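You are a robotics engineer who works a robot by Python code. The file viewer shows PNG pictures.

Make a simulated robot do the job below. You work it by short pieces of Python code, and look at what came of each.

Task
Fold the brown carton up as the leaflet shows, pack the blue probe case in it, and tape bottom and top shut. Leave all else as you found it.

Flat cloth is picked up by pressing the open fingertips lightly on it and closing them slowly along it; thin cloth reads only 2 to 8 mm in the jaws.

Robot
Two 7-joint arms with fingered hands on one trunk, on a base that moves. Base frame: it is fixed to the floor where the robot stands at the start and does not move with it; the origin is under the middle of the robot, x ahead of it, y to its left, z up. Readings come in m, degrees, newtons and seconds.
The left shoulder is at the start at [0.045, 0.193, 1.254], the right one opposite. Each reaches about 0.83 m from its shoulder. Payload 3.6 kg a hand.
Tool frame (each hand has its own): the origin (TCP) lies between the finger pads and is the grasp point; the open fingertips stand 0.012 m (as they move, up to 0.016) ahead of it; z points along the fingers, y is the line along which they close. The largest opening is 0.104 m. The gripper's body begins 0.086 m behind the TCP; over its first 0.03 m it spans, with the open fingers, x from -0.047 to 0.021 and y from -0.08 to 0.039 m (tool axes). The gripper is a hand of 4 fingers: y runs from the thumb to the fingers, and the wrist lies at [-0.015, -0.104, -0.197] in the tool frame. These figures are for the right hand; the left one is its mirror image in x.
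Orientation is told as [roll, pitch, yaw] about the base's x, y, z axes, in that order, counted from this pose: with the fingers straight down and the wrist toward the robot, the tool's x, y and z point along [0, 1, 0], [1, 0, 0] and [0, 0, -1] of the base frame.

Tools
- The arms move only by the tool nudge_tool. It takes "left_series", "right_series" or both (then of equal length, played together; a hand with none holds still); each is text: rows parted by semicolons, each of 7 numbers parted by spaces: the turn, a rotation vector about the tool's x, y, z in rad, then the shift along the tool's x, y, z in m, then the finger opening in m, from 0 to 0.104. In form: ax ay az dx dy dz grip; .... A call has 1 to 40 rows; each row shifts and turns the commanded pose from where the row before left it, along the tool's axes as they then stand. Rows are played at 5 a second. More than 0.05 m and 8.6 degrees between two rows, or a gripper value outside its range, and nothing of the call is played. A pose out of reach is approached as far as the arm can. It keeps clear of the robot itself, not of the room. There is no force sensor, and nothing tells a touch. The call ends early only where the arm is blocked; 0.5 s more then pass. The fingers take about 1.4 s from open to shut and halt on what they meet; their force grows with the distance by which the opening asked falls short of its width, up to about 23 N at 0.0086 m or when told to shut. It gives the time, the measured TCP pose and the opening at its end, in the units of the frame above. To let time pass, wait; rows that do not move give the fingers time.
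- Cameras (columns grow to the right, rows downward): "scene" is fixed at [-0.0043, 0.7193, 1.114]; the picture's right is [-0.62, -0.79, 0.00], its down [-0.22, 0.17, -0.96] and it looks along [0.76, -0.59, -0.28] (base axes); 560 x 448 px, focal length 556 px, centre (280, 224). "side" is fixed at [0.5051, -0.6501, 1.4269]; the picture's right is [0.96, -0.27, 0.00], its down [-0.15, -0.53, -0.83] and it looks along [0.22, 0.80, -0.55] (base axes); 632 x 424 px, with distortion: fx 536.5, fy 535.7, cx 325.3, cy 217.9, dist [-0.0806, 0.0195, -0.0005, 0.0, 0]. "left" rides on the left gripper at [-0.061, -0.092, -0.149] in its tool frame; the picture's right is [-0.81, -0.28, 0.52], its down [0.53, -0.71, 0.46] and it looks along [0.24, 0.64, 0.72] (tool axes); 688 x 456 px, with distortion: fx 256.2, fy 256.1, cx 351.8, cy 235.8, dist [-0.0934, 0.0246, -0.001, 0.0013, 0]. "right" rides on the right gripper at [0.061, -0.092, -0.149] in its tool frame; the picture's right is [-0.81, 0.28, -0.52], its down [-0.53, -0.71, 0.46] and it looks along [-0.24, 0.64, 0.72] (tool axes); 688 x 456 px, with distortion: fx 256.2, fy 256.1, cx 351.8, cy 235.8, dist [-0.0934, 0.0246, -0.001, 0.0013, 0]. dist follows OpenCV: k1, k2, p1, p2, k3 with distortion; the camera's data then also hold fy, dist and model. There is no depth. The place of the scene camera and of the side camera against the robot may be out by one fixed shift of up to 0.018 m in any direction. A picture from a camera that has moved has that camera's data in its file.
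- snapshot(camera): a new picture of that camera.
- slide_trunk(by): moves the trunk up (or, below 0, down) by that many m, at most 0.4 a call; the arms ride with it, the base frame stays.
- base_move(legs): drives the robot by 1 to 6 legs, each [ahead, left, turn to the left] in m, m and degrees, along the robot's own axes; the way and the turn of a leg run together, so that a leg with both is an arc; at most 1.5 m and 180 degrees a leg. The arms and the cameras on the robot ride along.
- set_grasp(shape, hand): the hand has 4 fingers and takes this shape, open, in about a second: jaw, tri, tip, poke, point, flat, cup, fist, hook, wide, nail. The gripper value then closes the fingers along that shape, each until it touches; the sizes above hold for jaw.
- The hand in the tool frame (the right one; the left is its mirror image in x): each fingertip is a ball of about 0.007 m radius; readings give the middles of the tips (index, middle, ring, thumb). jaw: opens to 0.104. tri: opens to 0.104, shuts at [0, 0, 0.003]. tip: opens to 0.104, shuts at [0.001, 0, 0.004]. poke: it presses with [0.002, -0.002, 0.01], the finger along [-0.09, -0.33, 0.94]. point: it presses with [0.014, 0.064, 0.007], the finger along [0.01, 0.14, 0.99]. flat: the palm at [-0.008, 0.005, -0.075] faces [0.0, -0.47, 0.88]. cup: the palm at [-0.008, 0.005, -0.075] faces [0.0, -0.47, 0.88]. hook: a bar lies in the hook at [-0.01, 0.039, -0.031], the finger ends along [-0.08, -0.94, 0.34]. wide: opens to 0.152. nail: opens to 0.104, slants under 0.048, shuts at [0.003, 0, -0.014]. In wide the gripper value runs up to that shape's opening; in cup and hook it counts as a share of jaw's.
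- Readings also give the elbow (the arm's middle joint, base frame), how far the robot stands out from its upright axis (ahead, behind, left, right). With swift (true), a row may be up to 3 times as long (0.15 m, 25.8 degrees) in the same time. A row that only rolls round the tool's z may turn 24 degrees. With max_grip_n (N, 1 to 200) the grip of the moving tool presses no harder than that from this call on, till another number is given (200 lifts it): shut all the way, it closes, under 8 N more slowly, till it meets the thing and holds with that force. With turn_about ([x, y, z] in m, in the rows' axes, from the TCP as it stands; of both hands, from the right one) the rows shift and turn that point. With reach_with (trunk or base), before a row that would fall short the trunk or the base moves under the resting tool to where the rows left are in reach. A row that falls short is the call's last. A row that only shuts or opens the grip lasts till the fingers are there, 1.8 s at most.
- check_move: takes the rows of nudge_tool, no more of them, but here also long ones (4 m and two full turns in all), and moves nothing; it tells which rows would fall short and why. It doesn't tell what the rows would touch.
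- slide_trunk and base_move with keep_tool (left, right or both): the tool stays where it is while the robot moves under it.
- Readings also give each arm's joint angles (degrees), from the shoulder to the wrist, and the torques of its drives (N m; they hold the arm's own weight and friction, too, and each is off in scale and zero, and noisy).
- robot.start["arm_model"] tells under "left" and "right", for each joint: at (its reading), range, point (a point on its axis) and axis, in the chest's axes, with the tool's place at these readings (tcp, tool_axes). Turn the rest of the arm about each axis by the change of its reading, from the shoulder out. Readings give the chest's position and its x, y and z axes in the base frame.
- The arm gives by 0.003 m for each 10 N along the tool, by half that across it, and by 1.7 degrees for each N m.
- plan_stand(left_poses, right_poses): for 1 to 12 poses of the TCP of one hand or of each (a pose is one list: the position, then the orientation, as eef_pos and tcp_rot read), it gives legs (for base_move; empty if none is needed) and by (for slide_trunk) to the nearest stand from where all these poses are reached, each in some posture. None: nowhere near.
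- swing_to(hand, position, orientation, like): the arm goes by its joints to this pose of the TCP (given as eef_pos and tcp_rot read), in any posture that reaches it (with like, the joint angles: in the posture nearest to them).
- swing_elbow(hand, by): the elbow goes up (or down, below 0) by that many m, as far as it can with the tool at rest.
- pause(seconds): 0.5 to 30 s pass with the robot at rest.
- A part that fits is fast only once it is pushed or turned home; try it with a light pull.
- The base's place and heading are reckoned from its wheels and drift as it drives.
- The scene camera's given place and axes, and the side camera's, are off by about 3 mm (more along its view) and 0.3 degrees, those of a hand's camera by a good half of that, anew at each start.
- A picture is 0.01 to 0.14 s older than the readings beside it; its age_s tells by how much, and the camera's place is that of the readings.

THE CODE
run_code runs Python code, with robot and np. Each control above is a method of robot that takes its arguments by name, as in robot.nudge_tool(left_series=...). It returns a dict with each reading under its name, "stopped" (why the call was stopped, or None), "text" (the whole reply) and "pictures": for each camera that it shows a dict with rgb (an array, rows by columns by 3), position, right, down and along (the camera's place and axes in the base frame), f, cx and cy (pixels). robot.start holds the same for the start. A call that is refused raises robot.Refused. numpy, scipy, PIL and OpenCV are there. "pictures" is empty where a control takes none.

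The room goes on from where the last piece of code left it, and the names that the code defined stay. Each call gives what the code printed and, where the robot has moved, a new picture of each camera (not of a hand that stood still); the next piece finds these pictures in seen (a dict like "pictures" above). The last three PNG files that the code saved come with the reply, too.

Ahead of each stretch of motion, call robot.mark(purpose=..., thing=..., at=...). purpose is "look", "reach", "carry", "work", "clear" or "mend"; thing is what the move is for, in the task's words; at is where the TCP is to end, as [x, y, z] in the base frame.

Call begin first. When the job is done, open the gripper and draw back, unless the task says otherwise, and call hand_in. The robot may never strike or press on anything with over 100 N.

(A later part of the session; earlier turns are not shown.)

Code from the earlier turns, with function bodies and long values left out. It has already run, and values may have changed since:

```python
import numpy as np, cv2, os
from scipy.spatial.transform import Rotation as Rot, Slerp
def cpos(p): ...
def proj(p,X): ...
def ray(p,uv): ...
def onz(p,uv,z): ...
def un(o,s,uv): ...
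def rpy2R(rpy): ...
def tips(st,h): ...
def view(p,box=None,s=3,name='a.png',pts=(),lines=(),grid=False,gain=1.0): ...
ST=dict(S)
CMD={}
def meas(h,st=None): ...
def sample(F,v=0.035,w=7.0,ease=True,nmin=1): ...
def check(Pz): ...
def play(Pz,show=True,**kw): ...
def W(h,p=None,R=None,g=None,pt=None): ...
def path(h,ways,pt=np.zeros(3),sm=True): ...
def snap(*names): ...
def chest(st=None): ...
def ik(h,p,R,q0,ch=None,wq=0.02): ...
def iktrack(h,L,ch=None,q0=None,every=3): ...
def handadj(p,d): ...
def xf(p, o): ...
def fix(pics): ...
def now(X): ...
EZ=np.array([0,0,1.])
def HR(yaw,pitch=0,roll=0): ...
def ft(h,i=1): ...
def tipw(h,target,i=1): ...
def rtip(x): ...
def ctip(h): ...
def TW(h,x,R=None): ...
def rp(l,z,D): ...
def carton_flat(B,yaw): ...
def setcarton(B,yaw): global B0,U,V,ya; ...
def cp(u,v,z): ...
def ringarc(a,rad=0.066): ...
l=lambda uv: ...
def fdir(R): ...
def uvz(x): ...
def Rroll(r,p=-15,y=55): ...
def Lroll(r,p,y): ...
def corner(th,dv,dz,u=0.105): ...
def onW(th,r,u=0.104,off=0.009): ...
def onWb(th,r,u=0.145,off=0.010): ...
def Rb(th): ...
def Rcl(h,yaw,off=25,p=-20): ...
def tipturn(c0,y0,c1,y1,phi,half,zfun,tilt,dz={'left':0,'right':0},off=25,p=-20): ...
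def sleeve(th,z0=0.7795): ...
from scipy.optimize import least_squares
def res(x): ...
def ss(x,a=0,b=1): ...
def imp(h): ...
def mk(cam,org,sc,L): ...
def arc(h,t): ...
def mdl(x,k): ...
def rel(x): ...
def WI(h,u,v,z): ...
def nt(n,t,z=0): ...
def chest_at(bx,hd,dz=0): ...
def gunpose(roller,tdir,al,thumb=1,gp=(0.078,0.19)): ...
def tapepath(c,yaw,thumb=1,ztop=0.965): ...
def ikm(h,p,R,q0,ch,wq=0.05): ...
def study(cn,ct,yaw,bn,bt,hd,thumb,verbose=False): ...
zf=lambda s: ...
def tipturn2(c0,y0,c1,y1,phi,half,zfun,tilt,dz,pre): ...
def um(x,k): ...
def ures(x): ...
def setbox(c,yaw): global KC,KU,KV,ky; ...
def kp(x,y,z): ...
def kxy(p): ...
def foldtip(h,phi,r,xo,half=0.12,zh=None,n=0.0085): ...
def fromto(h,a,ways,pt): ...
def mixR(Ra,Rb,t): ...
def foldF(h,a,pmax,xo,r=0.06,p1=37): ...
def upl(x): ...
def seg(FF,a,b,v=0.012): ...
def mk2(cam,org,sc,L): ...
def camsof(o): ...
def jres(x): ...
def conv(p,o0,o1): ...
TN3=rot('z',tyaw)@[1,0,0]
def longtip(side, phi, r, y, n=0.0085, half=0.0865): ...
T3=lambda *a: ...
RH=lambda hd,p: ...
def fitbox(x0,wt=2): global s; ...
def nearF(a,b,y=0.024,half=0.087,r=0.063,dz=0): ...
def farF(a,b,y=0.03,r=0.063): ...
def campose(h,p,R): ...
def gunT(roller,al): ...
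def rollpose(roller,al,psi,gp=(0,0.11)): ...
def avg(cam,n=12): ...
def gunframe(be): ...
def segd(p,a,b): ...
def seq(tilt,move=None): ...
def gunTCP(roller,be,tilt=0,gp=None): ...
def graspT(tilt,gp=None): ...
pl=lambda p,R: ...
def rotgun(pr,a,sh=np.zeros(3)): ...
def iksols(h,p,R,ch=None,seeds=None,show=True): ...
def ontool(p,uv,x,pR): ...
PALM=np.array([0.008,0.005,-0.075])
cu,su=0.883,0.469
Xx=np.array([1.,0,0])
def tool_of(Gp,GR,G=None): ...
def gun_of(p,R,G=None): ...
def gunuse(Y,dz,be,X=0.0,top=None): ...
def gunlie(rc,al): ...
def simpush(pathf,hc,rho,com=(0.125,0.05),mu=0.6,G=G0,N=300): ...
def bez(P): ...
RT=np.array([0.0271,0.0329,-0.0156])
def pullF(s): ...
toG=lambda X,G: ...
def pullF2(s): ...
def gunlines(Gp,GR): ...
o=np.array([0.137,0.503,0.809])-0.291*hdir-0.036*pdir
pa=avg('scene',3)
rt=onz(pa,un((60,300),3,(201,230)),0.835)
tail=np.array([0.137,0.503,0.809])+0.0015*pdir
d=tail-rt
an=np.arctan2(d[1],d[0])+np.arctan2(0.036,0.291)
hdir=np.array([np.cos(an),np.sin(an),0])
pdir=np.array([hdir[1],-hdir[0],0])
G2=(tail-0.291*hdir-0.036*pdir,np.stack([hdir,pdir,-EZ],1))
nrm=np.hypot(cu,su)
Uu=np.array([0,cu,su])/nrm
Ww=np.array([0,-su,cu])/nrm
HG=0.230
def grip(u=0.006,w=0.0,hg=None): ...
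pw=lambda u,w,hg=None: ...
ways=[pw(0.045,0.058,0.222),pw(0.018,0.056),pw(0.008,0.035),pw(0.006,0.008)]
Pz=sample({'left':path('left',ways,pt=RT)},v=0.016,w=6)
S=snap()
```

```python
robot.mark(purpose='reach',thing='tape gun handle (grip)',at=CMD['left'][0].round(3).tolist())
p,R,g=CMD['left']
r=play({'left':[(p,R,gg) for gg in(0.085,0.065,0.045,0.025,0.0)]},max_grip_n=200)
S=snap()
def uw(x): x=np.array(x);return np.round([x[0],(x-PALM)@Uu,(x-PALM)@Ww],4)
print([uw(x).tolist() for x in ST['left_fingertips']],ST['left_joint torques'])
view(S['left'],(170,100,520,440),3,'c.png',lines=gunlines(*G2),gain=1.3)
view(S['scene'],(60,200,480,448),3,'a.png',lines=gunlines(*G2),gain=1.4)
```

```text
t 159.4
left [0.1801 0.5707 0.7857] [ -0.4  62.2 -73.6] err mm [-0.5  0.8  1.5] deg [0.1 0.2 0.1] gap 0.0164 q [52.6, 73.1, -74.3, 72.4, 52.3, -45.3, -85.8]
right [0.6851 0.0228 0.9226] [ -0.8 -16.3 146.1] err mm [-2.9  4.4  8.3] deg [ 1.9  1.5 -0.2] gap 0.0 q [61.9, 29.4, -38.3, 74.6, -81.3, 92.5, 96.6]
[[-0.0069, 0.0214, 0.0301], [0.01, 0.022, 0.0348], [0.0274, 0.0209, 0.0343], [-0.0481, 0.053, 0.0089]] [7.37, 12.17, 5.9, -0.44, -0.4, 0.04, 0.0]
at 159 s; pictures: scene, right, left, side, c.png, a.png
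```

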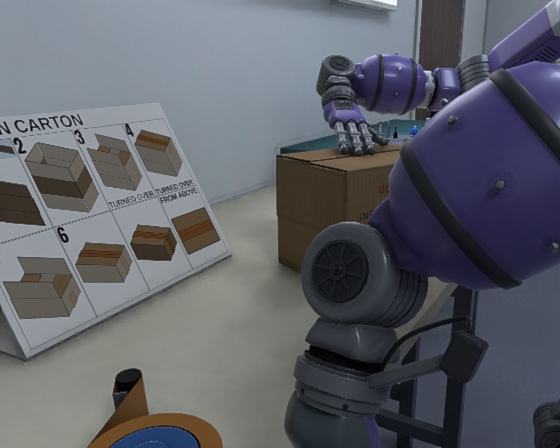

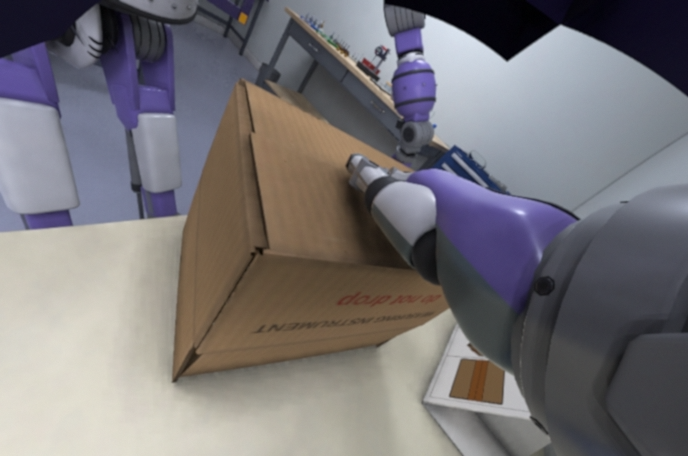

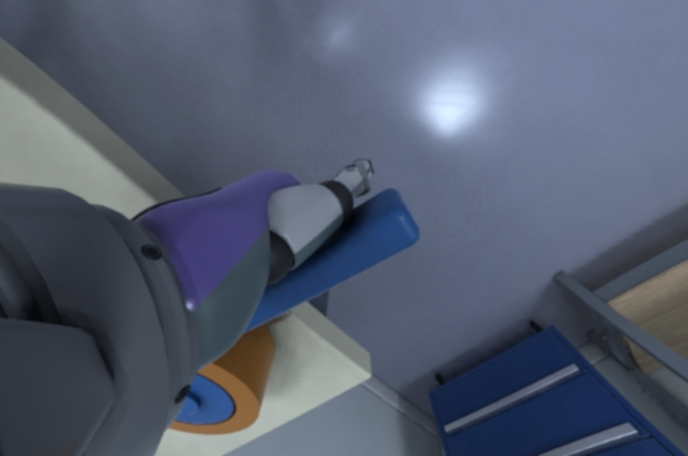

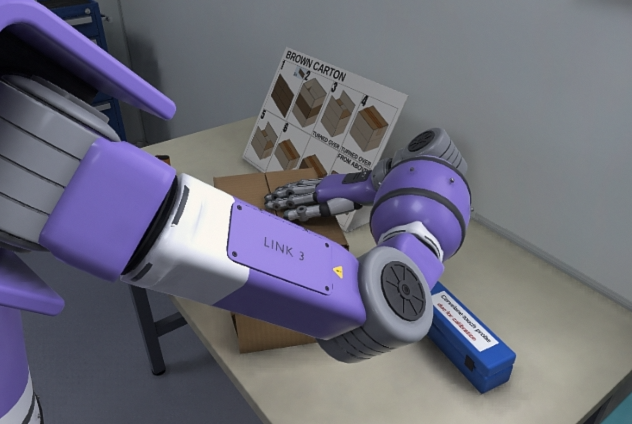

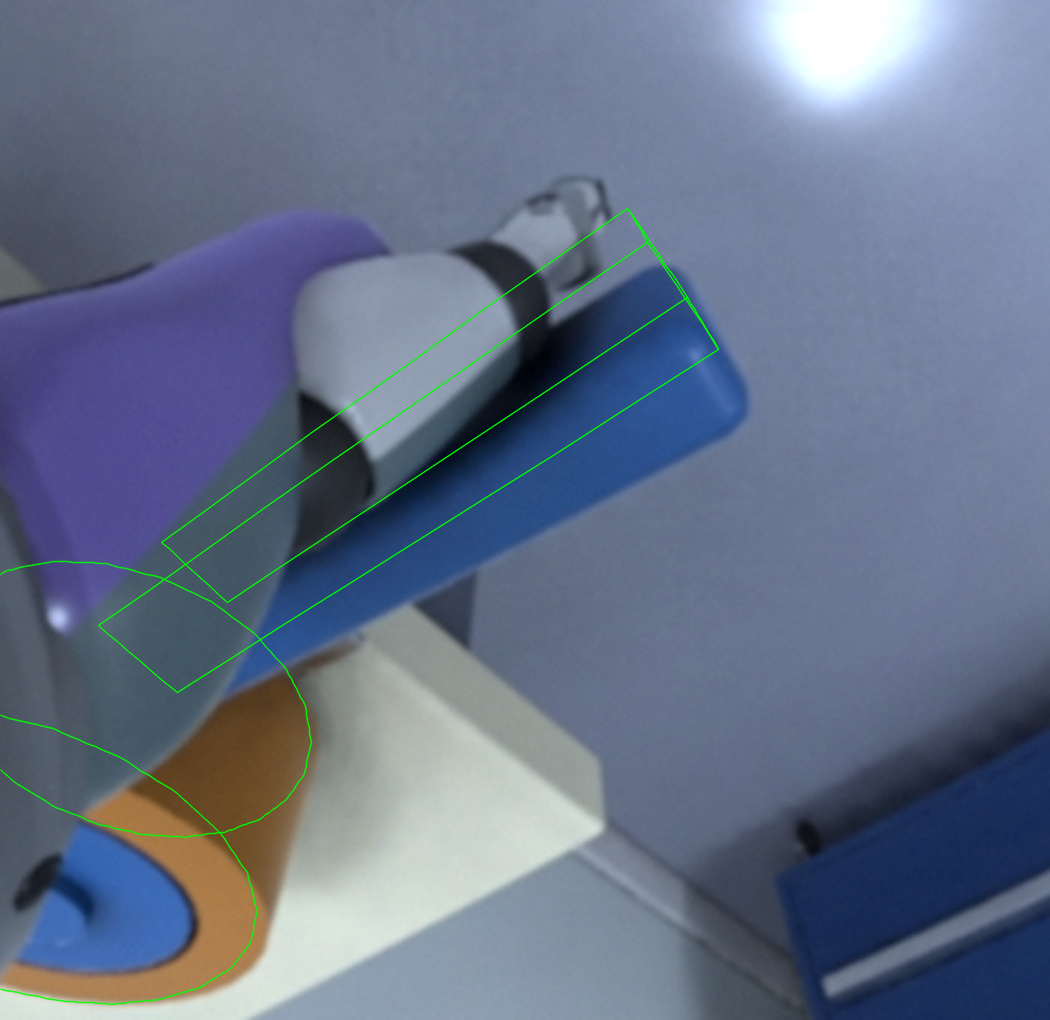

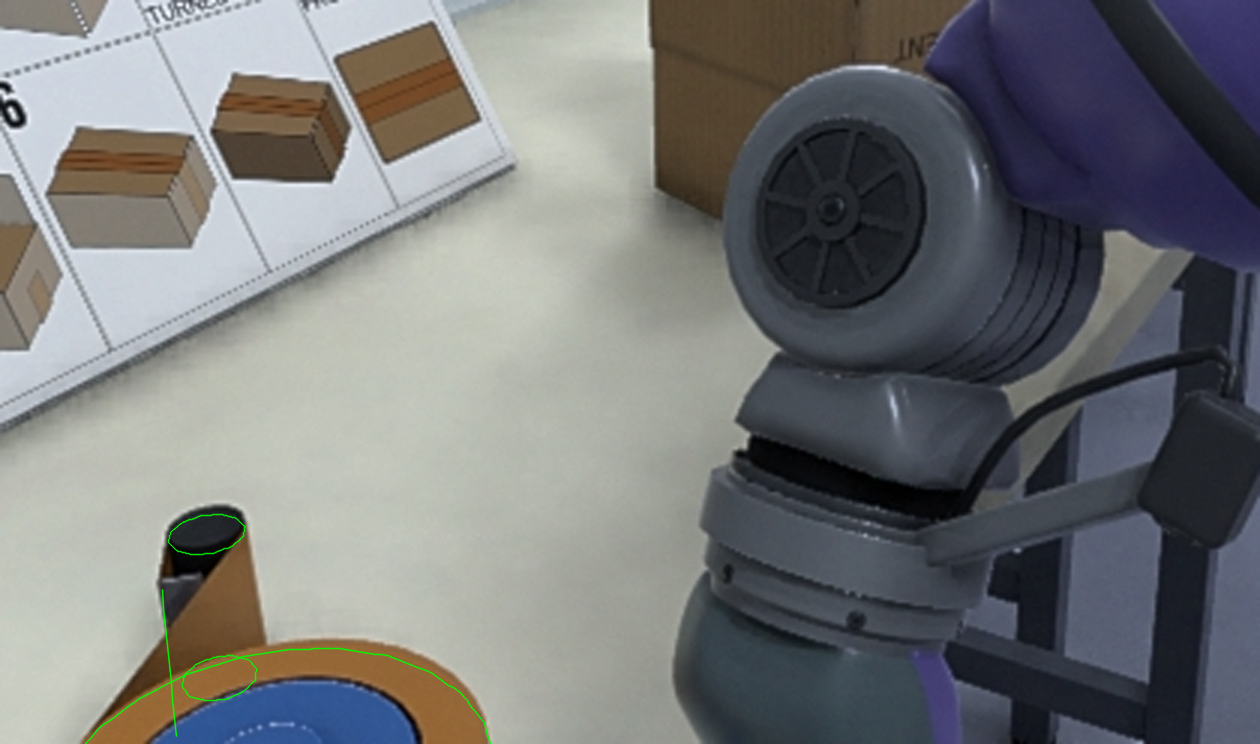

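```python
pE=(np.array([0.2121,0.5337,0.8187]),rpy2R([-0.2,40.1,-62.3]))
pN=meas('left');pl_=S['left']
def rayT(p,uv,pR): return pR[1].T@(cpos(p)-pR[0]),pR[1].T@ray(p,uv)
def triT(*ob):
    A_=np.zeros((3,3));b_=np.zeros(3)
    for o,v in ob: M=np.eye(3)-np.outer(v,v);A_+=M;b_+=M@o
    X=np.linalg.solve(A_,b_);return X,[round(float(np.linalg.norm(np.cross(X-o,v))),4) for o,v in ob]
for nm,a,b in[('base',(327.7,385),(272,258)),('mcp',(365,436.7),(335,202))]:
    X,e=triT(rayT(pa,a,pE),rayT(pl_,b,pN));print(nm,uw(X),e)
view(pa,(240,300,400,448),6,'a.png',gain=1.8,pts=[pE[0]+pE[1]@(PALM*[0,1,1]+Xx*x+Uu*u) for x in(-0.02,0,0.02,0.04) for u in(0,-0.02,-0.04)])
view(S['left'],(170,130,460,440),4,'c.png',gain=1.5)
```

```text
base [-0.0108 -0.0372 -0.0009] [0.0002, 0.0002]
mcp [-0.0343  0.0035  0.0041] [0.0004, 0.0004]
at 159 s; pictures: a.png, c.png
```

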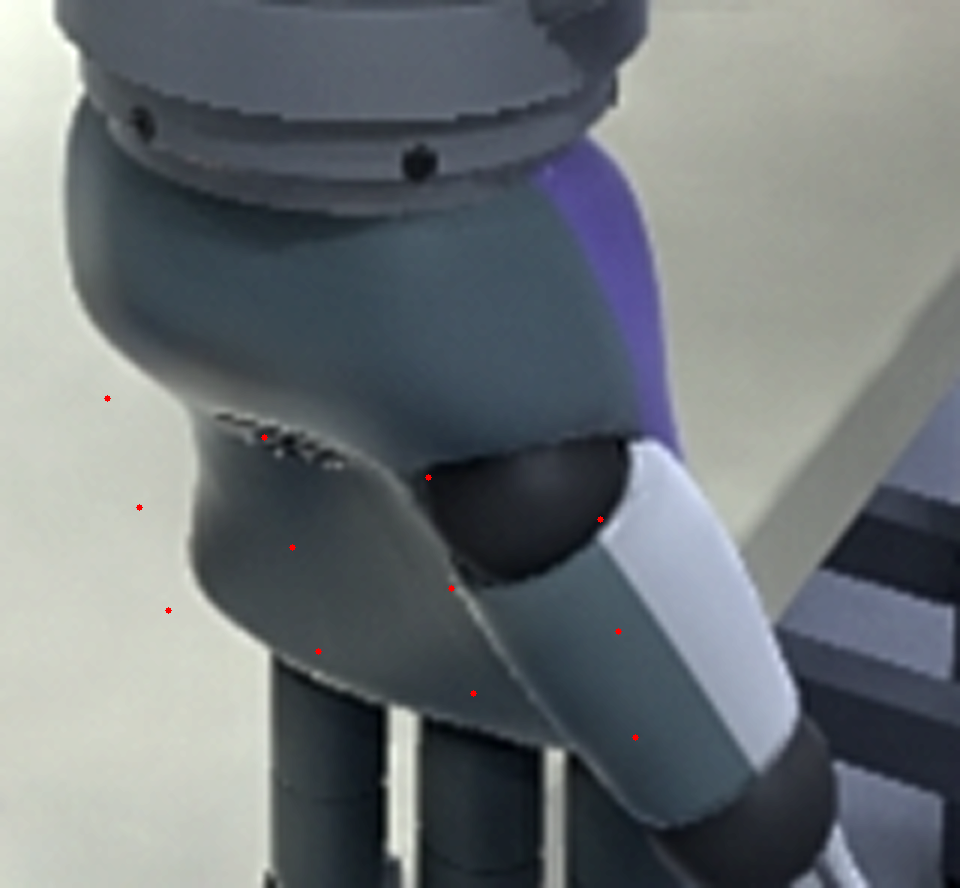

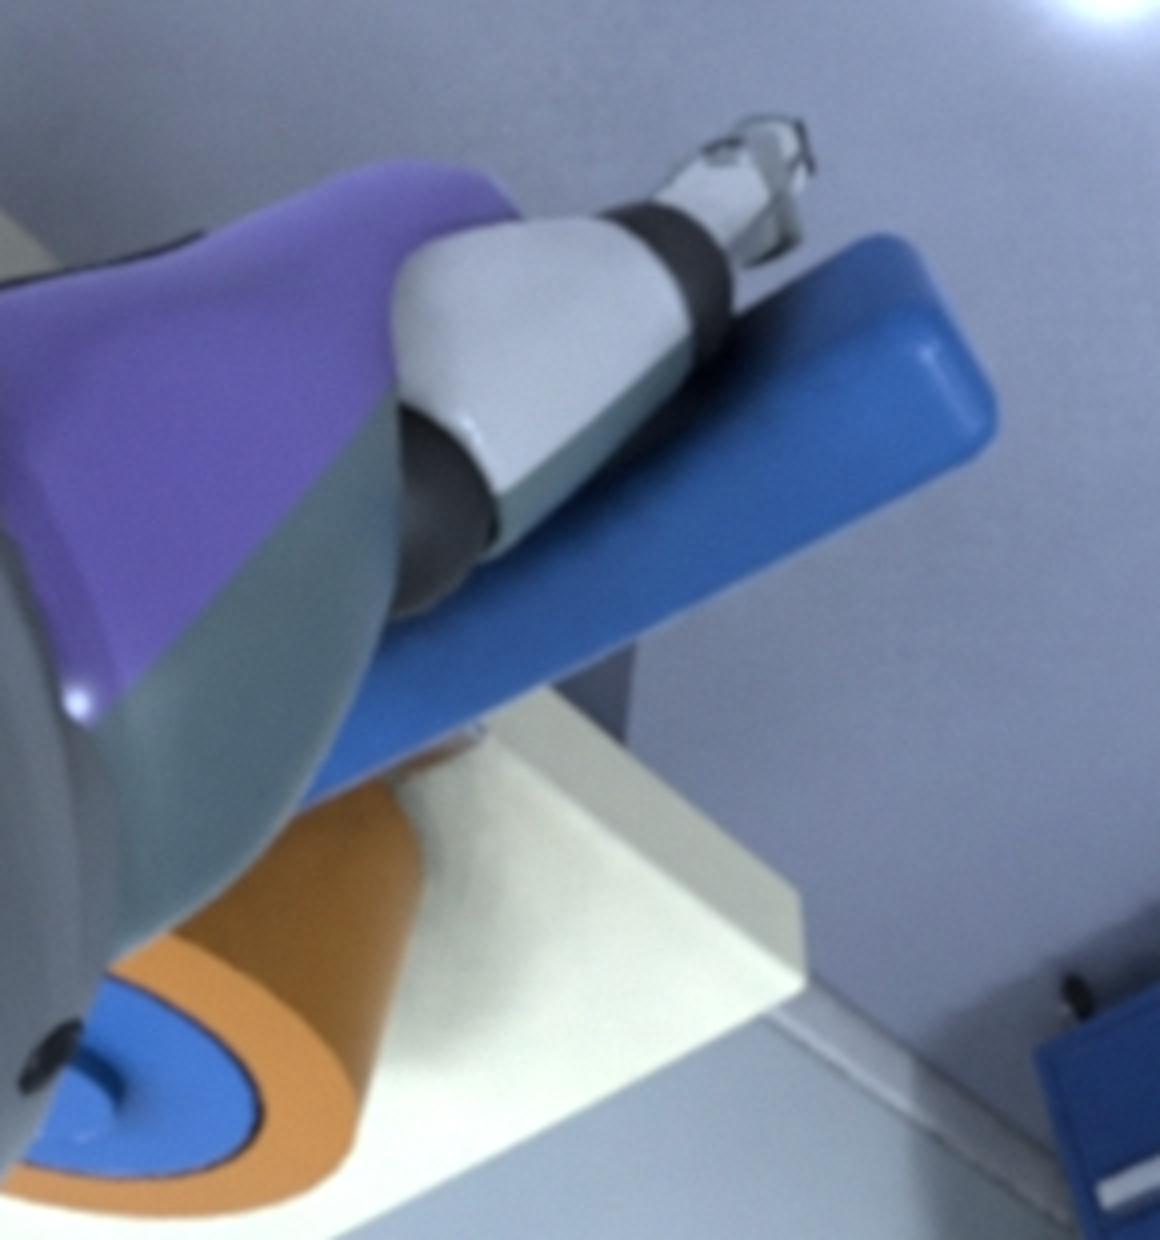

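```python
r=play({'left':[(p,R,0.0)]*2})
print([uw(x).tolist() for x in ST['left_fingertips']])
print(r['text'][:300])
print(repr(robot.start['text'])[:200])
```

```text
t 160.3
left [0.18   0.5706 0.7857] [ -0.4  62.2 -73.6] err mm [-0.6  0.7  1.5] deg [0.1 0.2 0.1] gap 0.0107 q [52.5, 73.2, -74.4, 72.5, 52.2, -45.2, -85.8]
right [0.6848 0.0227 0.9225] [ -0.9 -16.2 146.1] err mm [-3.2  4.3  8.2] deg [ 1.9  1.3 -0.2] gap 0.0 q [61.8, 29.5, -38.4, 74.7, -81.4, 92.4, 96.6]
[[-0.007, 0.0146, 0.0277], [0.0101, 0.016, 0.031], [0.027, 0.0153, 0.0291], [-0.0471, 0.0555, 0.008]]
t: 160.3
left_eef_pos: [0.18, 0.5706, 0.7857]
left_tcp_rot: [-0.4, 62.2, -73.6]
left_finger_gap: 0.0107
left_shape: hook
left_fingertips: [[-0.007, 0.0049, -0.0437], [0.0101, 0.0046, -0.0401], [0.027, 0.0049, -0.0421], [-0.0471, 0.0503, -0.0419]]
left_joint angles: [52.5, 73.2, -74.4, 72.5, 52.2, -4
't: 0.0\nleft_eef_pos: [0.3612, 0.2147, 0.9282]\nleft_tcp_rot: [0.0, 0.0, 0.0]\nleft_finger_gap: 0.1037\nleft_shape: jaw\nleft_fingertips: [[-0.0059, 0.0575, 0.0027], [0.0113, 0.0587, 0.0048], [0.0285
at 160 s; pictures: scene, left, side
```

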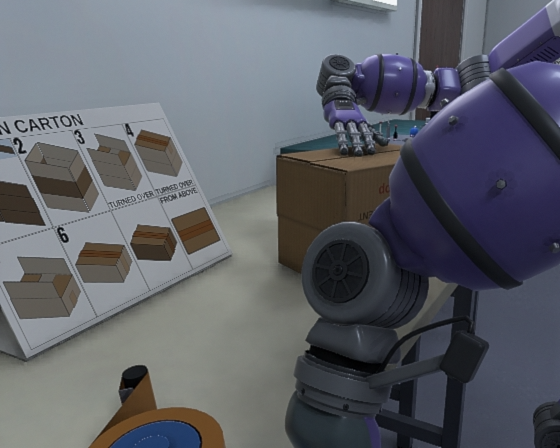

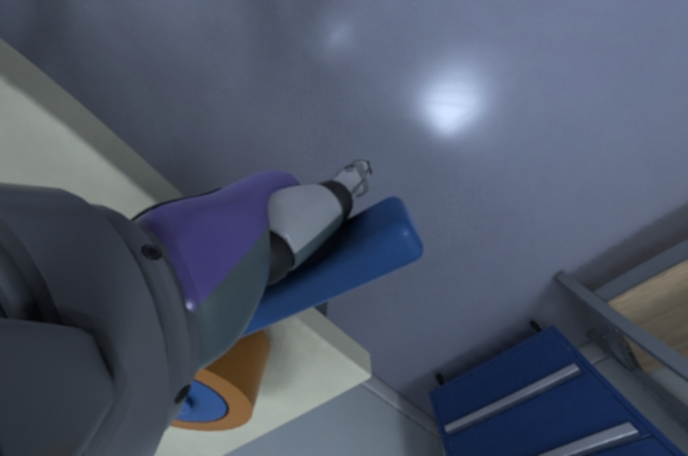

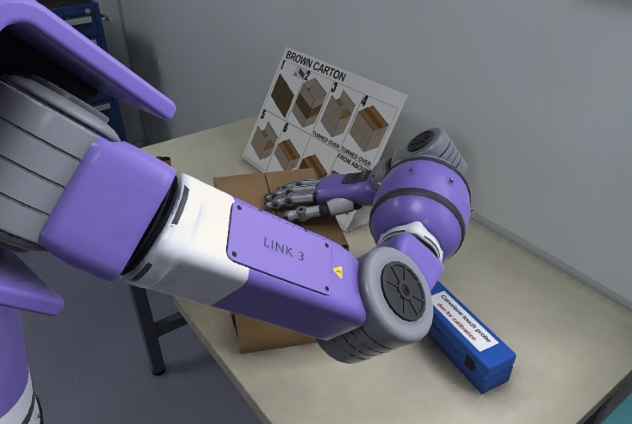

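```python
robot.mark(purpose='mend',thing='tape gun handle (grip anew, clear of the thumb)',at=(p-0.006*pdir).round(3).tolist())
L=[(p,R,gg) for gg in(0.02,0.04,0.06,0.08)]+[(p-0.003*pdir,R,0.1),(p-0.006*pdir,R,0.104)]
r=play({'left':L})
S=snap()
print([uw(x).tolist() for x in ST['left_fingertips']])
view(S['left'],(170,130,460,440),4,'c.png',lines=gunlines(*G2),gain=1.4)
pa=avg('scene',3)
view(pa,(60,340,260,448),6,'a.png',lines=gunlines(*G2),gain=1.4)
```

```text
t 162.8
left [0.1826 0.5643 0.7847] [ -0.2  62.1 -73.5] err mm [0.2 0.1 0.5] deg [ 0.   0.1 -0. ] gap 0.0396 q [52.1, 73.6, -74.4, 74.0, 51.4, -45.5, -84.3]
right [0.6847 0.0229 0.9229] [ -1.  -16.3 146. ] err mm [-3.3  4.5  8.6] deg [ 2.1  1.4 -0.4] gap 0.0959 q [61.8, 29.5, -38.3, 74.7, -81.3, 92.4, 96.6]
[[-0.0074, 0.0528, 0.0386], [0.0105, 0.0585, 0.0414], [0.0292, 0.0505, 0.0398], [-0.0496, 0.054, 0.0103]]
0.5372808030910282
at 163 s; pictures: scene, right, left, side, c.png, a.png
```

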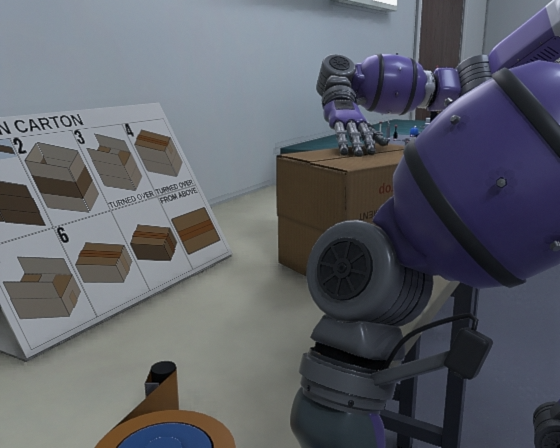

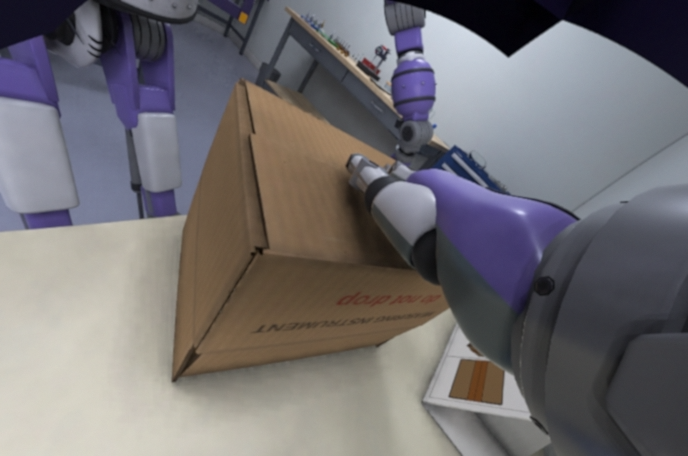

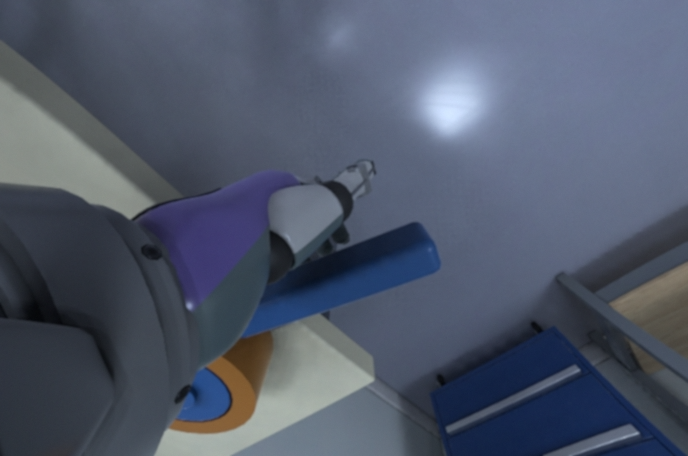

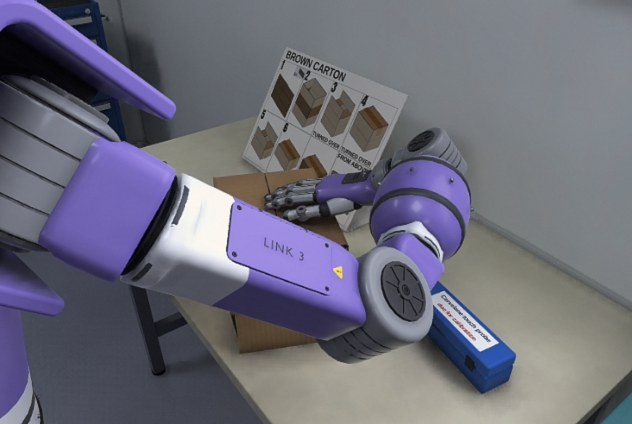

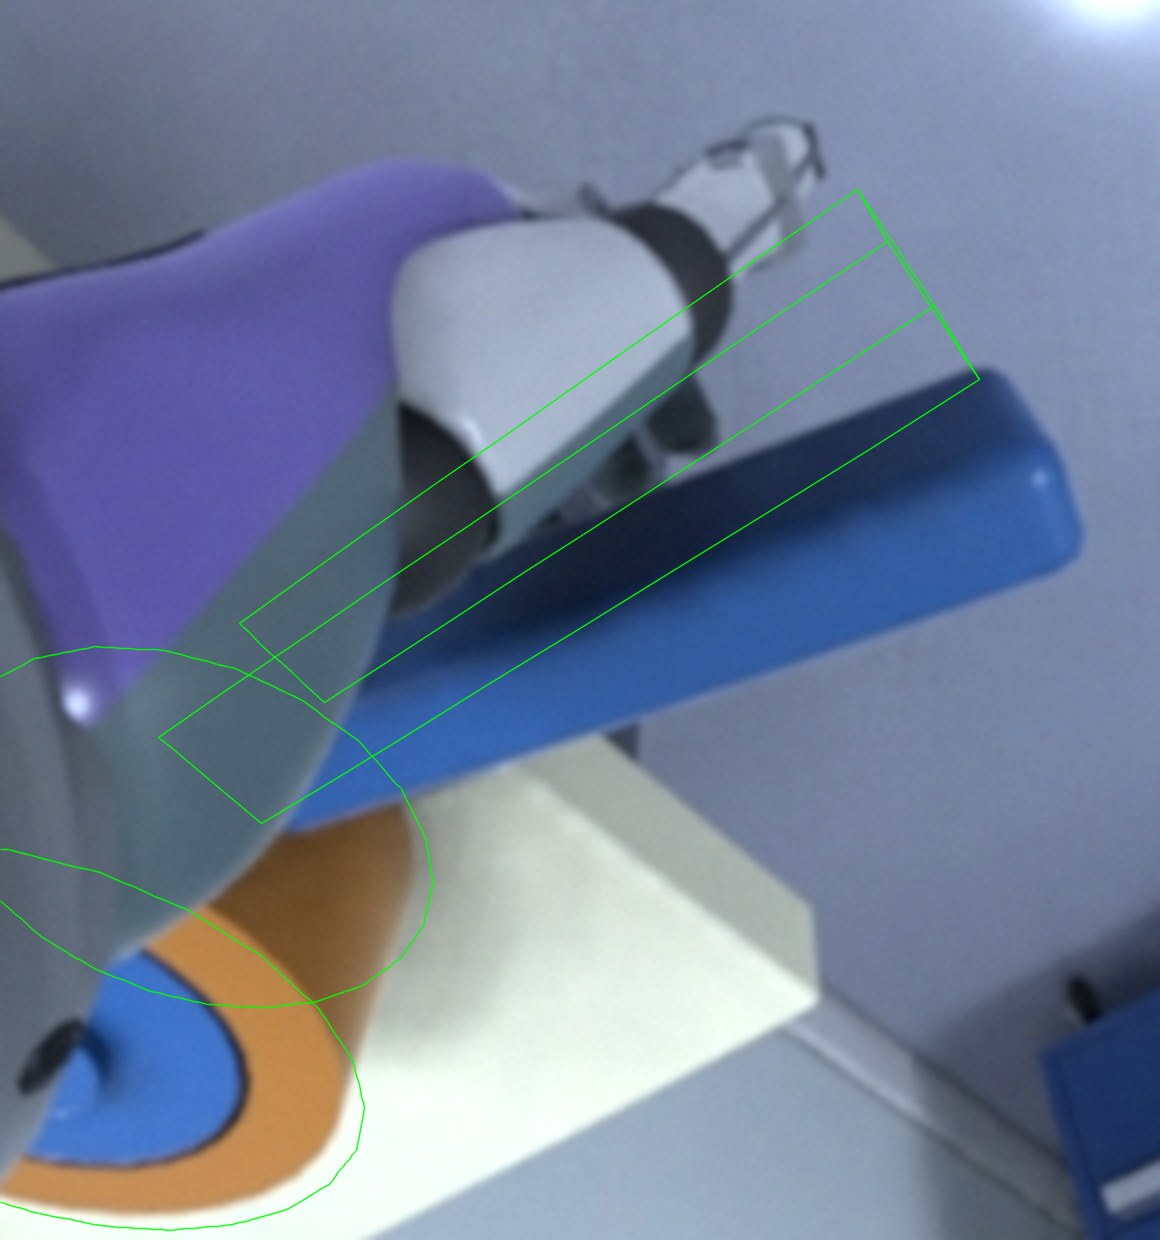

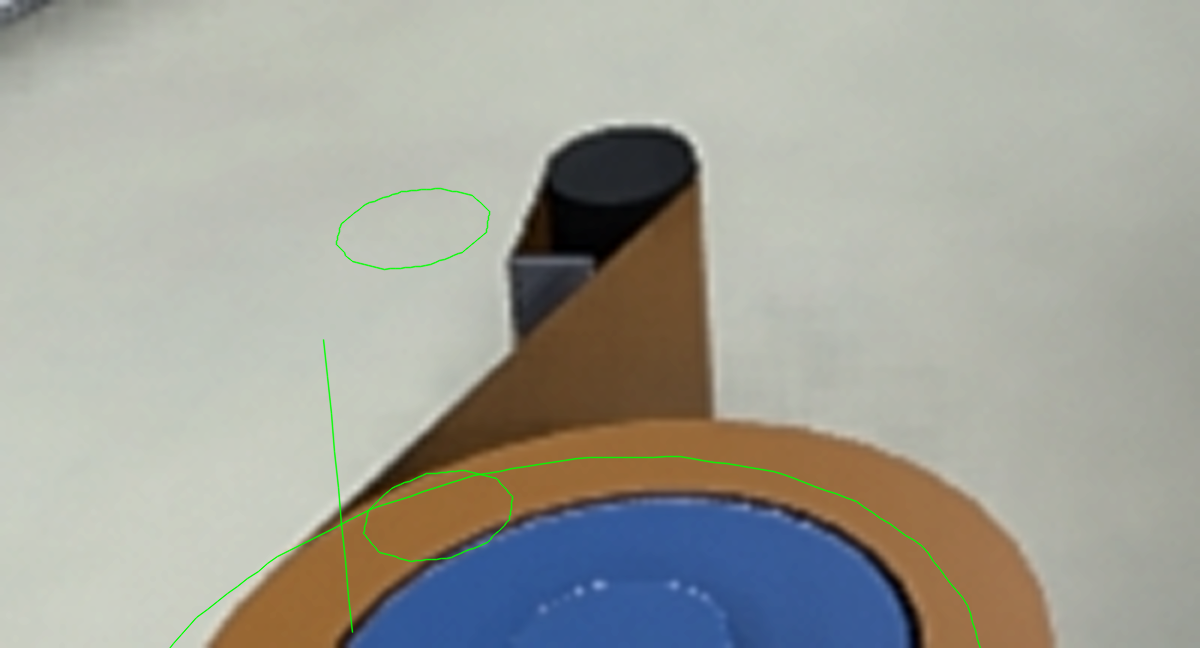

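```python
an_=np.linspace(0,2*np.pi,49)[:-1]
def circ(c,r_,z): return np.stack([c[0]+r_*np.cos(an_),c[1]+r_*np.sin(an_),0*an_+z],1)
def rbox(lo,hi,r_):
    lo=np.array(lo)+r_;hi=np.array(hi)-r_;D=np.random.RandomState(0).randn(400,3);D/=np.linalg.norm(D,axis=1)[:,None]
    D=np.vstack([D]+[np.roll(np.stack([np.cos(an_),np.sin(an_),0*an_],1),k,1) for k in range(3)])
    return np.where(D>0,hi,lo)+r_*D
PARTS={'handle':rbox([0.163,0.0255,-0.0145],[0.293,0.0465,0.0145],0.004),
 'roll':np.vstack([circ((0.101,0.061),0.053,z) for z in(-0.025,0.024)]),'rolltop':circ((0.101,0.061),0.053,-0.025),'rollbot':circ((0.101,0.061),0.053,0.024),
 'core':circ((0.101,0.061),0.036,-0.0255),'roller':np.vstack([circ((0,0),0.0115,z) for z in(-0.026,0.026)]),'rollertop':circ((0,0),0.0115,-0.026),'rollerbot':circ((0,0),0.0115,0.026)}
def projN(p,X):
    D=(np.array(X)-cpos(p))@np.stack([p['right'],p['down'],p['along']],1);x=D[:,:2]/D[:,2:]
    k=p.get('dist')
    if k is not None:
        r2=(x**2).sum(1,keepdims=True);a,b=x[:,:1],x[:,1:]
        x=x*(1+k[0]*r2+k[1]*r2**2+k[4]*r2**3)+np.hstack([2*k[2]*a*b+k[3]*(r2+2*a*a),k[2]*(r2+2*b*b)+2*k[3]*a*b])
    return x*[p['f'],p.get('fy',p['f'])]+[p['cx'],p['cy']]
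X_=G2[0][None]+0.2*hdir;print(projN(S['left'],X_),proj(S['left'],X_[0]),projN(pa,X_),proj(pa,X_[0]))
from scipy.spatial import ConvexHull
def sdist(p,uv,X):
    # angular signed distance (px) of the ray from the part's outline
    v=ray(p,uv);e1=np.cross(v,[0.3,0.5,0.81]);e1/=np.linalg.norm(e1);e2=np.cross(v,e1);D=X-cpos(p);x=np.stack([D@e1,D@e2],1)/(D@v)[:,None]
    return ConvexHull(x).equations[:,2].max()*p['f']
def gmove(G,x): 
    c=np.array([0.15,0.036,0]);Rn=G[1]@Rot.from_rotvec(np.radians(x[3:])).as_matrix();return G[0]+G[1]@(c+x[:3]/1000)-Rn@c,Rn
def fitgun(G,ob,free=(0,1,2,3,4,5),pw=0.02,show=True):
    free=list(free)
    def full(y): x=np.zeros(6);x[free]=y;return x
    def f(y):
        Gp,GR=gmove(G,full(y));out=[]
        for p_,uv,k in ob:
            if isinstance(k,str): out.append(sdist(p_,uv,Gp+PARTS[k]@GR.T))
            else: out+=list(proj(p_,Gp+GR@np.array(k))-uv)
        return np.concatenate([out,y*pw])
    s_=least_squares(f,np.zeros(len(free)),diff_step=None,x_scale=1.0,loss='soft_l1')
    if show: print('dx',np.round(full(s_.x),1),'res',np.round(s_.fun[:-len(free)],1))
    return gmove(G,full(s_.x))
def OB(p_,o,s,d): return [(p_,un(o,s,uv),k) for k,L in d.items() for uv in (L if isinstance(k,str) else [L])]
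ob=OB(S['left'],(170,130),4,{'handle':[(700,475),(900,393),(1040,420),(1078,505),(1000,598),(700,703),(420,797)],'roll':[(150,1212),(290,1180),(412,880)],'core':[(245,1080),(120,1163)]})+OB(pa,(60,340),6,{'rollertop':[(549,172),(635,126),(696,160),(610,206)],'rolltop':[(715,420),(930,468),(1050,610)],'core':[(690,492),(918,630)]})
G3=fitgun(gmove(G2,np.array([0,8,0,0,0,12.])),ob,free=(0,1,5))
print('heading',np.degrees(np.arctan2(G3[1][1,0],G3[1][0,0])),'roll n',(G3[0]+G3[1]@[0.101,0.061,0])@TN3)
view(S['left'],(170,130,460,440),4,'c.png',lines=gunlines(*G3),gain=1.4)
```

```text
[[228.1449 240.6686]] [228.1615 240.6703] [[310.8088 497.665 ]] [310.8033 497.6449]
dx [ 2.6 -6.2  0.   0.   0.   0.5] res [ 1.4  2.6 -0.5 -0.3  1.6  1.8  2.   0.5  2.5  2.6  3.6  0.3  0.8  2.  -0.1 -1.6  0.6  2.1  3.5  0.7  3.7]
heading -175.85908212465625 roll n 0.5188486061359657
at 163 s; pictures: c.png
```

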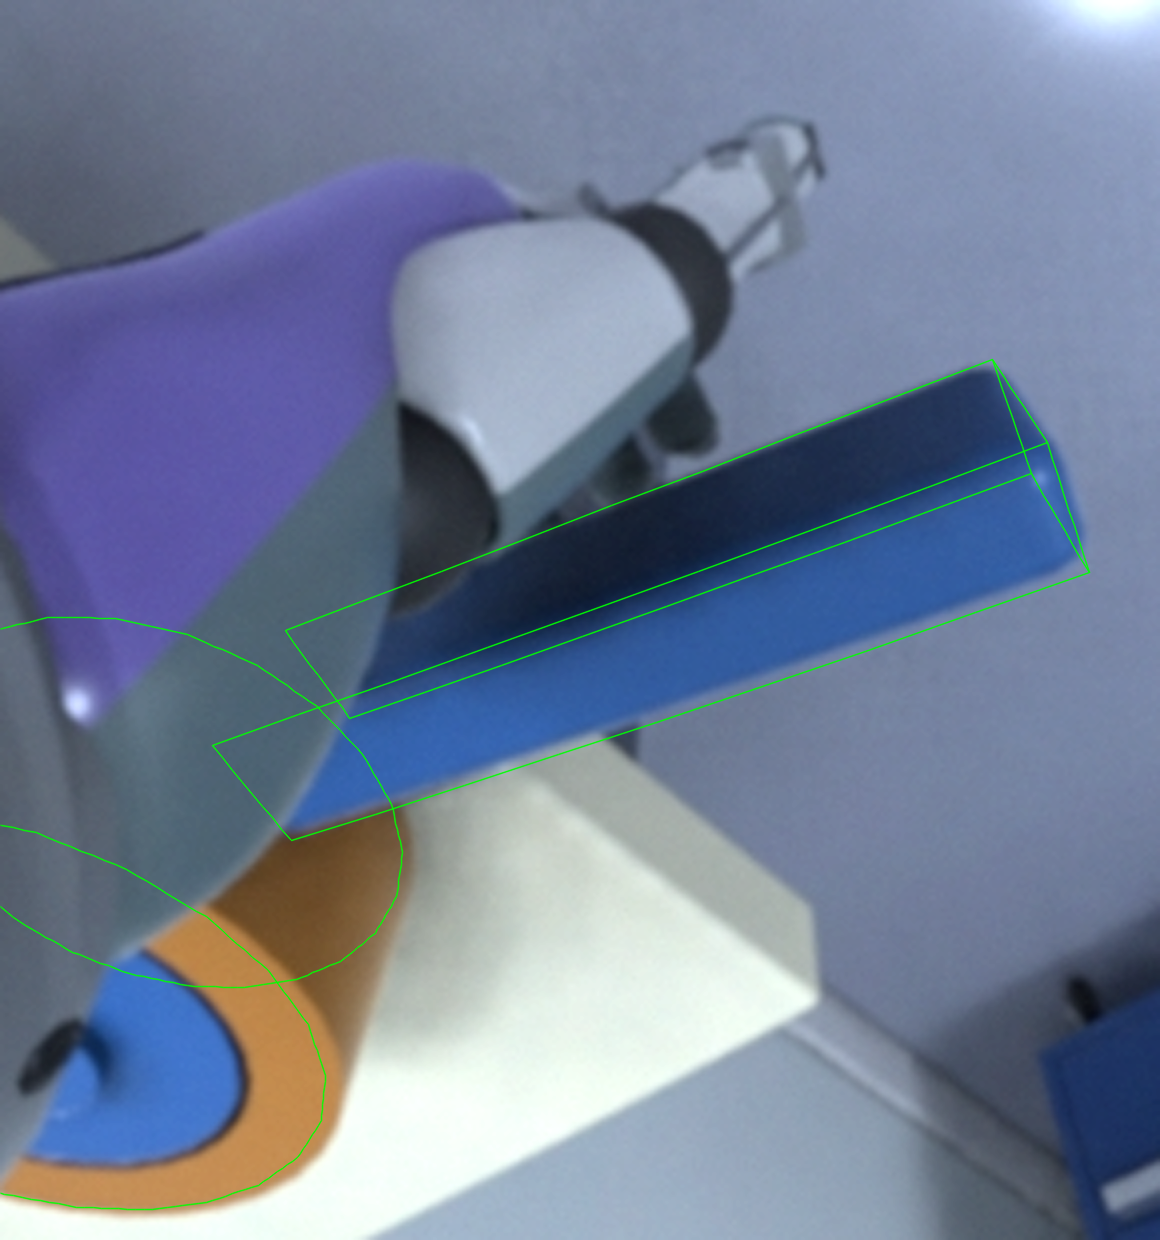

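```python
def mkparts(R_=0.055,core=0.038,hw=0.011,ht=0.015,tail=0.293,rc=(0.101,0.061),ph=0.036,rr=0.012):
    return {'handle':rbox([0.163,ph-hw,-ht],[tail,ph+hw,ht],0.004),
 'roll':np.vstack([circ(rc,R_,z) for z in(-0.025,0.024)]),'rolltop':circ(rc,R_,-0.025),'rollbot':circ(rc,R_,0.024),
 'core':circ(rc,core,-0.0255),'roller':np.vstack([circ((0,0),rr,z) for z in(-0.026,0.026)]),'rollertop':circ((0,0),rr,-0.026),'rollerbot':circ((0,0),rr,0.026)}
PARTS=mkparts()
G3=fitgun(G3,ob,free=(0,1,5))
pw=lambda u,w,hg:(*tool_of(*G3,G=grip(u,w,hg)),0.104)
ways=[pw(0.012,0.022,0.262),pw(0.014,0.016,0.278),pw(0.014,0.0,0.277)]
Pz=sample({'left':path('left',ways,pt=PALM)},v=0.012,w=5)
for p_,R_,g in Pz['left']: print(uw(R_.T@(G3[0]+G3[1]@[0.293,0.025,0]-p_)),end=' ')
robot.mark(purpose='mend',thing='tape gun handle (grip anew, clear of the thumb)',at=Pz['left'][-1][0].round(3).tolist())
r=play(Pz)
S=snap()
view(S['left'],(170,130,460,440),4,'c.png',lines=gunlines(*G3),gain=1.4)
view(S['scene'],(60,340,260,448),6,'a.png',lines=gunlines(*G3),gain=1.4)
```

```text
dx [-0.   0.   0.   0.   0.  -0.1] res [ 0.2  1.4 -0.7 -0.3  0.5  0.7  0.9 -0.5  0.6  0.4  1.4 -0.8  0.3  1.8 -0.4 -1.9 -0.7  0.6  1.2 -0.6  1.3]
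[-0.0608  0.007   0.0419] [-0.0497  0.009   0.0325] [-0.0377  0.0109  0.0249] [-0.0262  0.0126  0.0197] [-0.017   0.0138  0.0149] [-0.0157  0.014   0.0047] [-0.016   0.014  -0.0005] t 164.6
left [0.1356 0.5941 0.7933] [  0.2  62.2 -85.6] err mm [-0.8 -0.8  1.1] deg [ 0.2 -0.1  0. ] gap 0.0396 q [48.6, 79.3, -76.4, 69.8, 61.4, -30.4, -105.0]
right [0.6848 0.0229 0.9229] [ -1.  -16.3 146. ] err mm [-3.2  4.5  8.6] deg [ 2.1  1.4 -0.4] gap 0.0959 q [61.8, 29.5, -38.3, 74.7, -81.3, 92.4, 96.6]
at 165 s; pictures: scene, left, side, c.png, a.png
```

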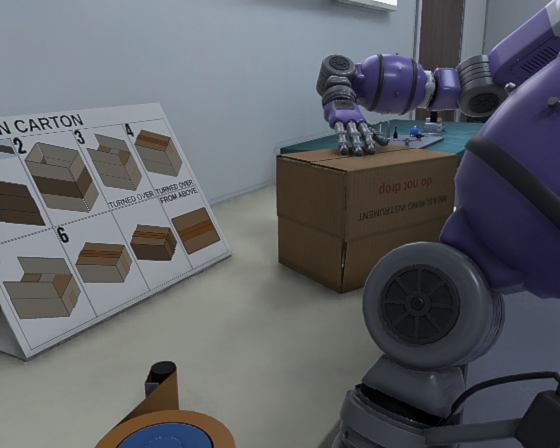

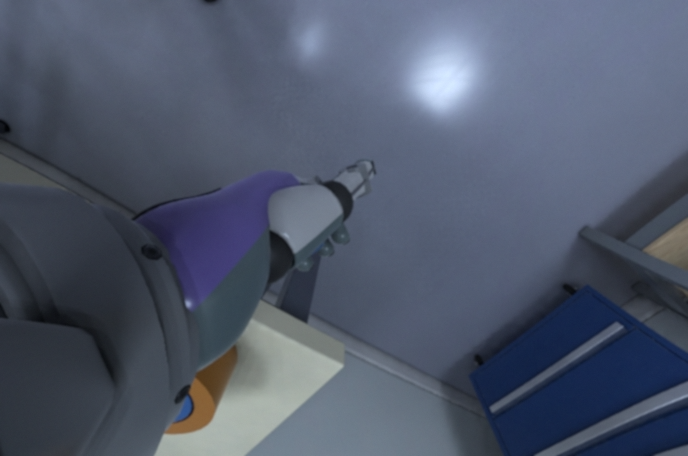

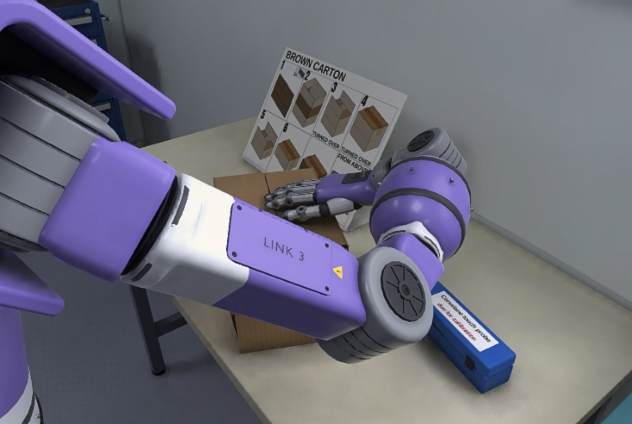

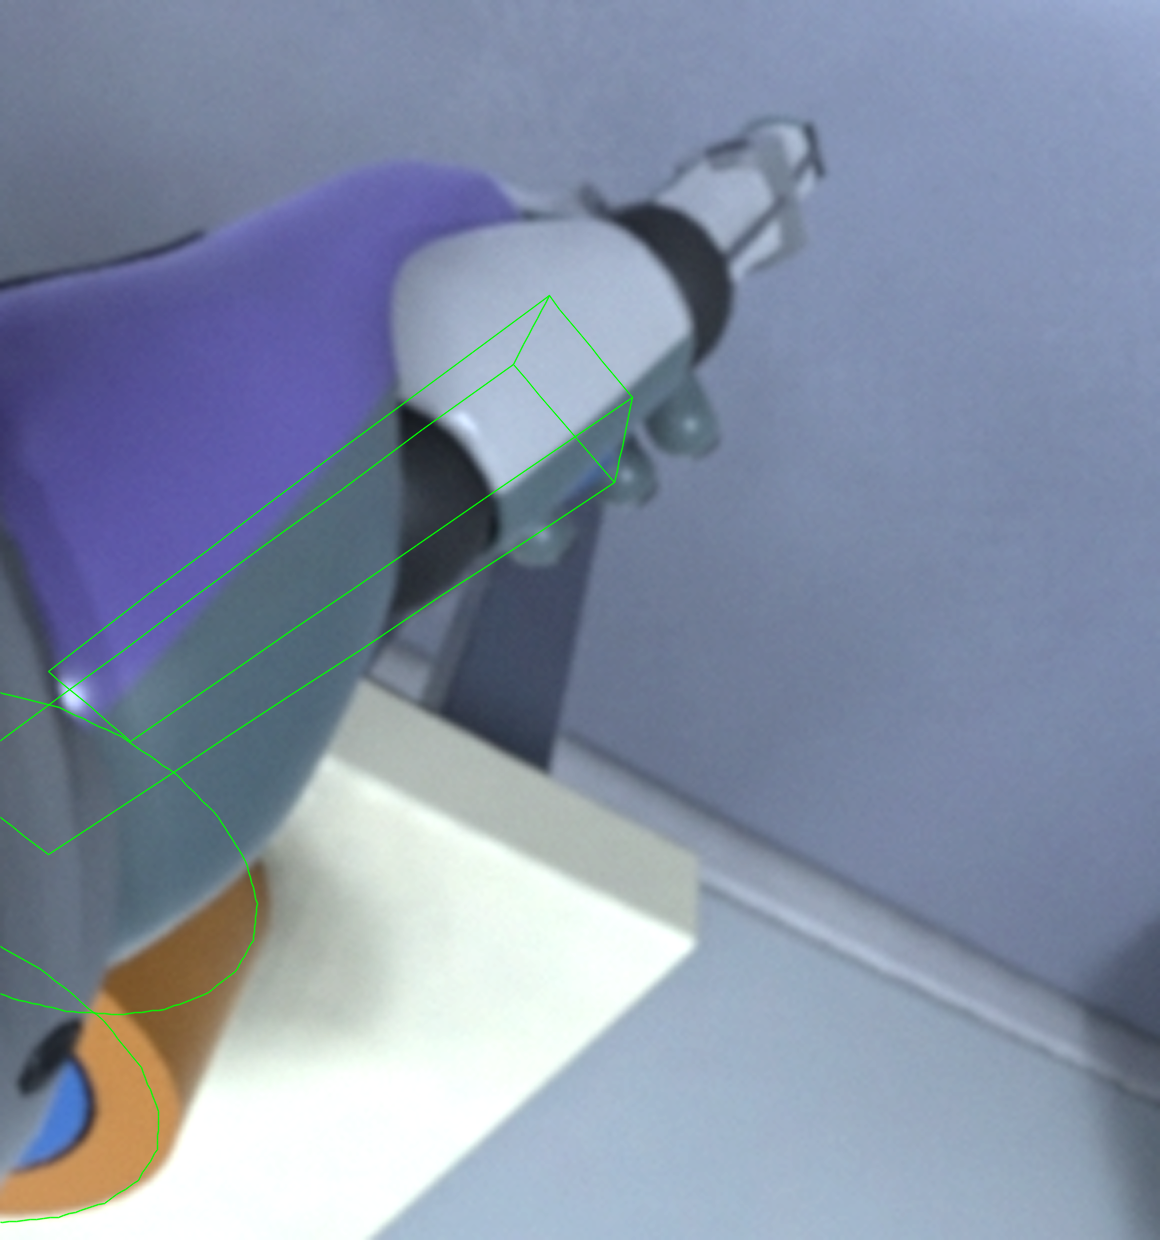

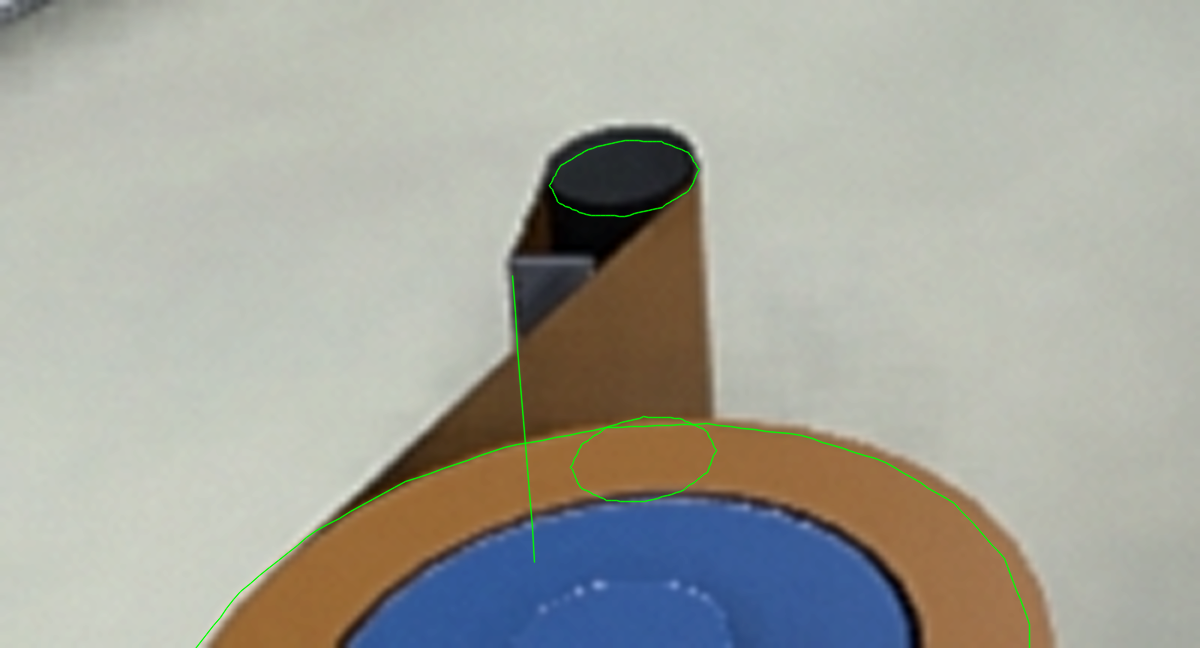

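```python
robot.mark(purpose='reach',thing='tape gun handle (grip)',at=CMD['left'][0].round(3).tolist())
p,R,g=CMD['left']
r=play({'left':[(p,R,gg) for gg in(0.07,0.04,0.0,0.0,0.0)]})
S=snap()
print([uw(x).tolist() for x in ST['left_fingertips']],ST['left_joint torques'])
view(S['left'],(170,130,460,440),4,'c.png',lines=gunlines(*G3),gain=1.4)
view(S['scene'],(60,340,260,448),6,'a.png',lines=gunlines(*G3),gain=1.4)
```

```text
t 166.5
left [0.1354 0.5938 0.7929] [  0.   62.3 -85.7] err mm [-1.  -1.1  0.7] deg [0.3 0.  0.1] gap 0.0206 q [48.6, 79.3, -76.4, 69.8, 61.1, -30.4, -104.7]
right [0.6845 0.0229 0.923 ] [ -1.  -16.3 146.1] err mm [-3.5  4.5  8.7] deg [ 2.1  1.4 -0.3] gap 0.0959 q [61.9, 29.4, -38.4, 74.7, -81.3, 92.5, 96.6]
[[-0.0067, 0.025, 0.0349], [0.0102, 0.0277, 0.0383], [0.0277, 0.0237, 0.0363], [-0.04, 0.0569, 0.0062]] [5.91, 14.49, 5.6, -1.33, -0.22, 0.3, 0.06]
at 167 s; pictures: scene, left, side, c.png, a.png
```

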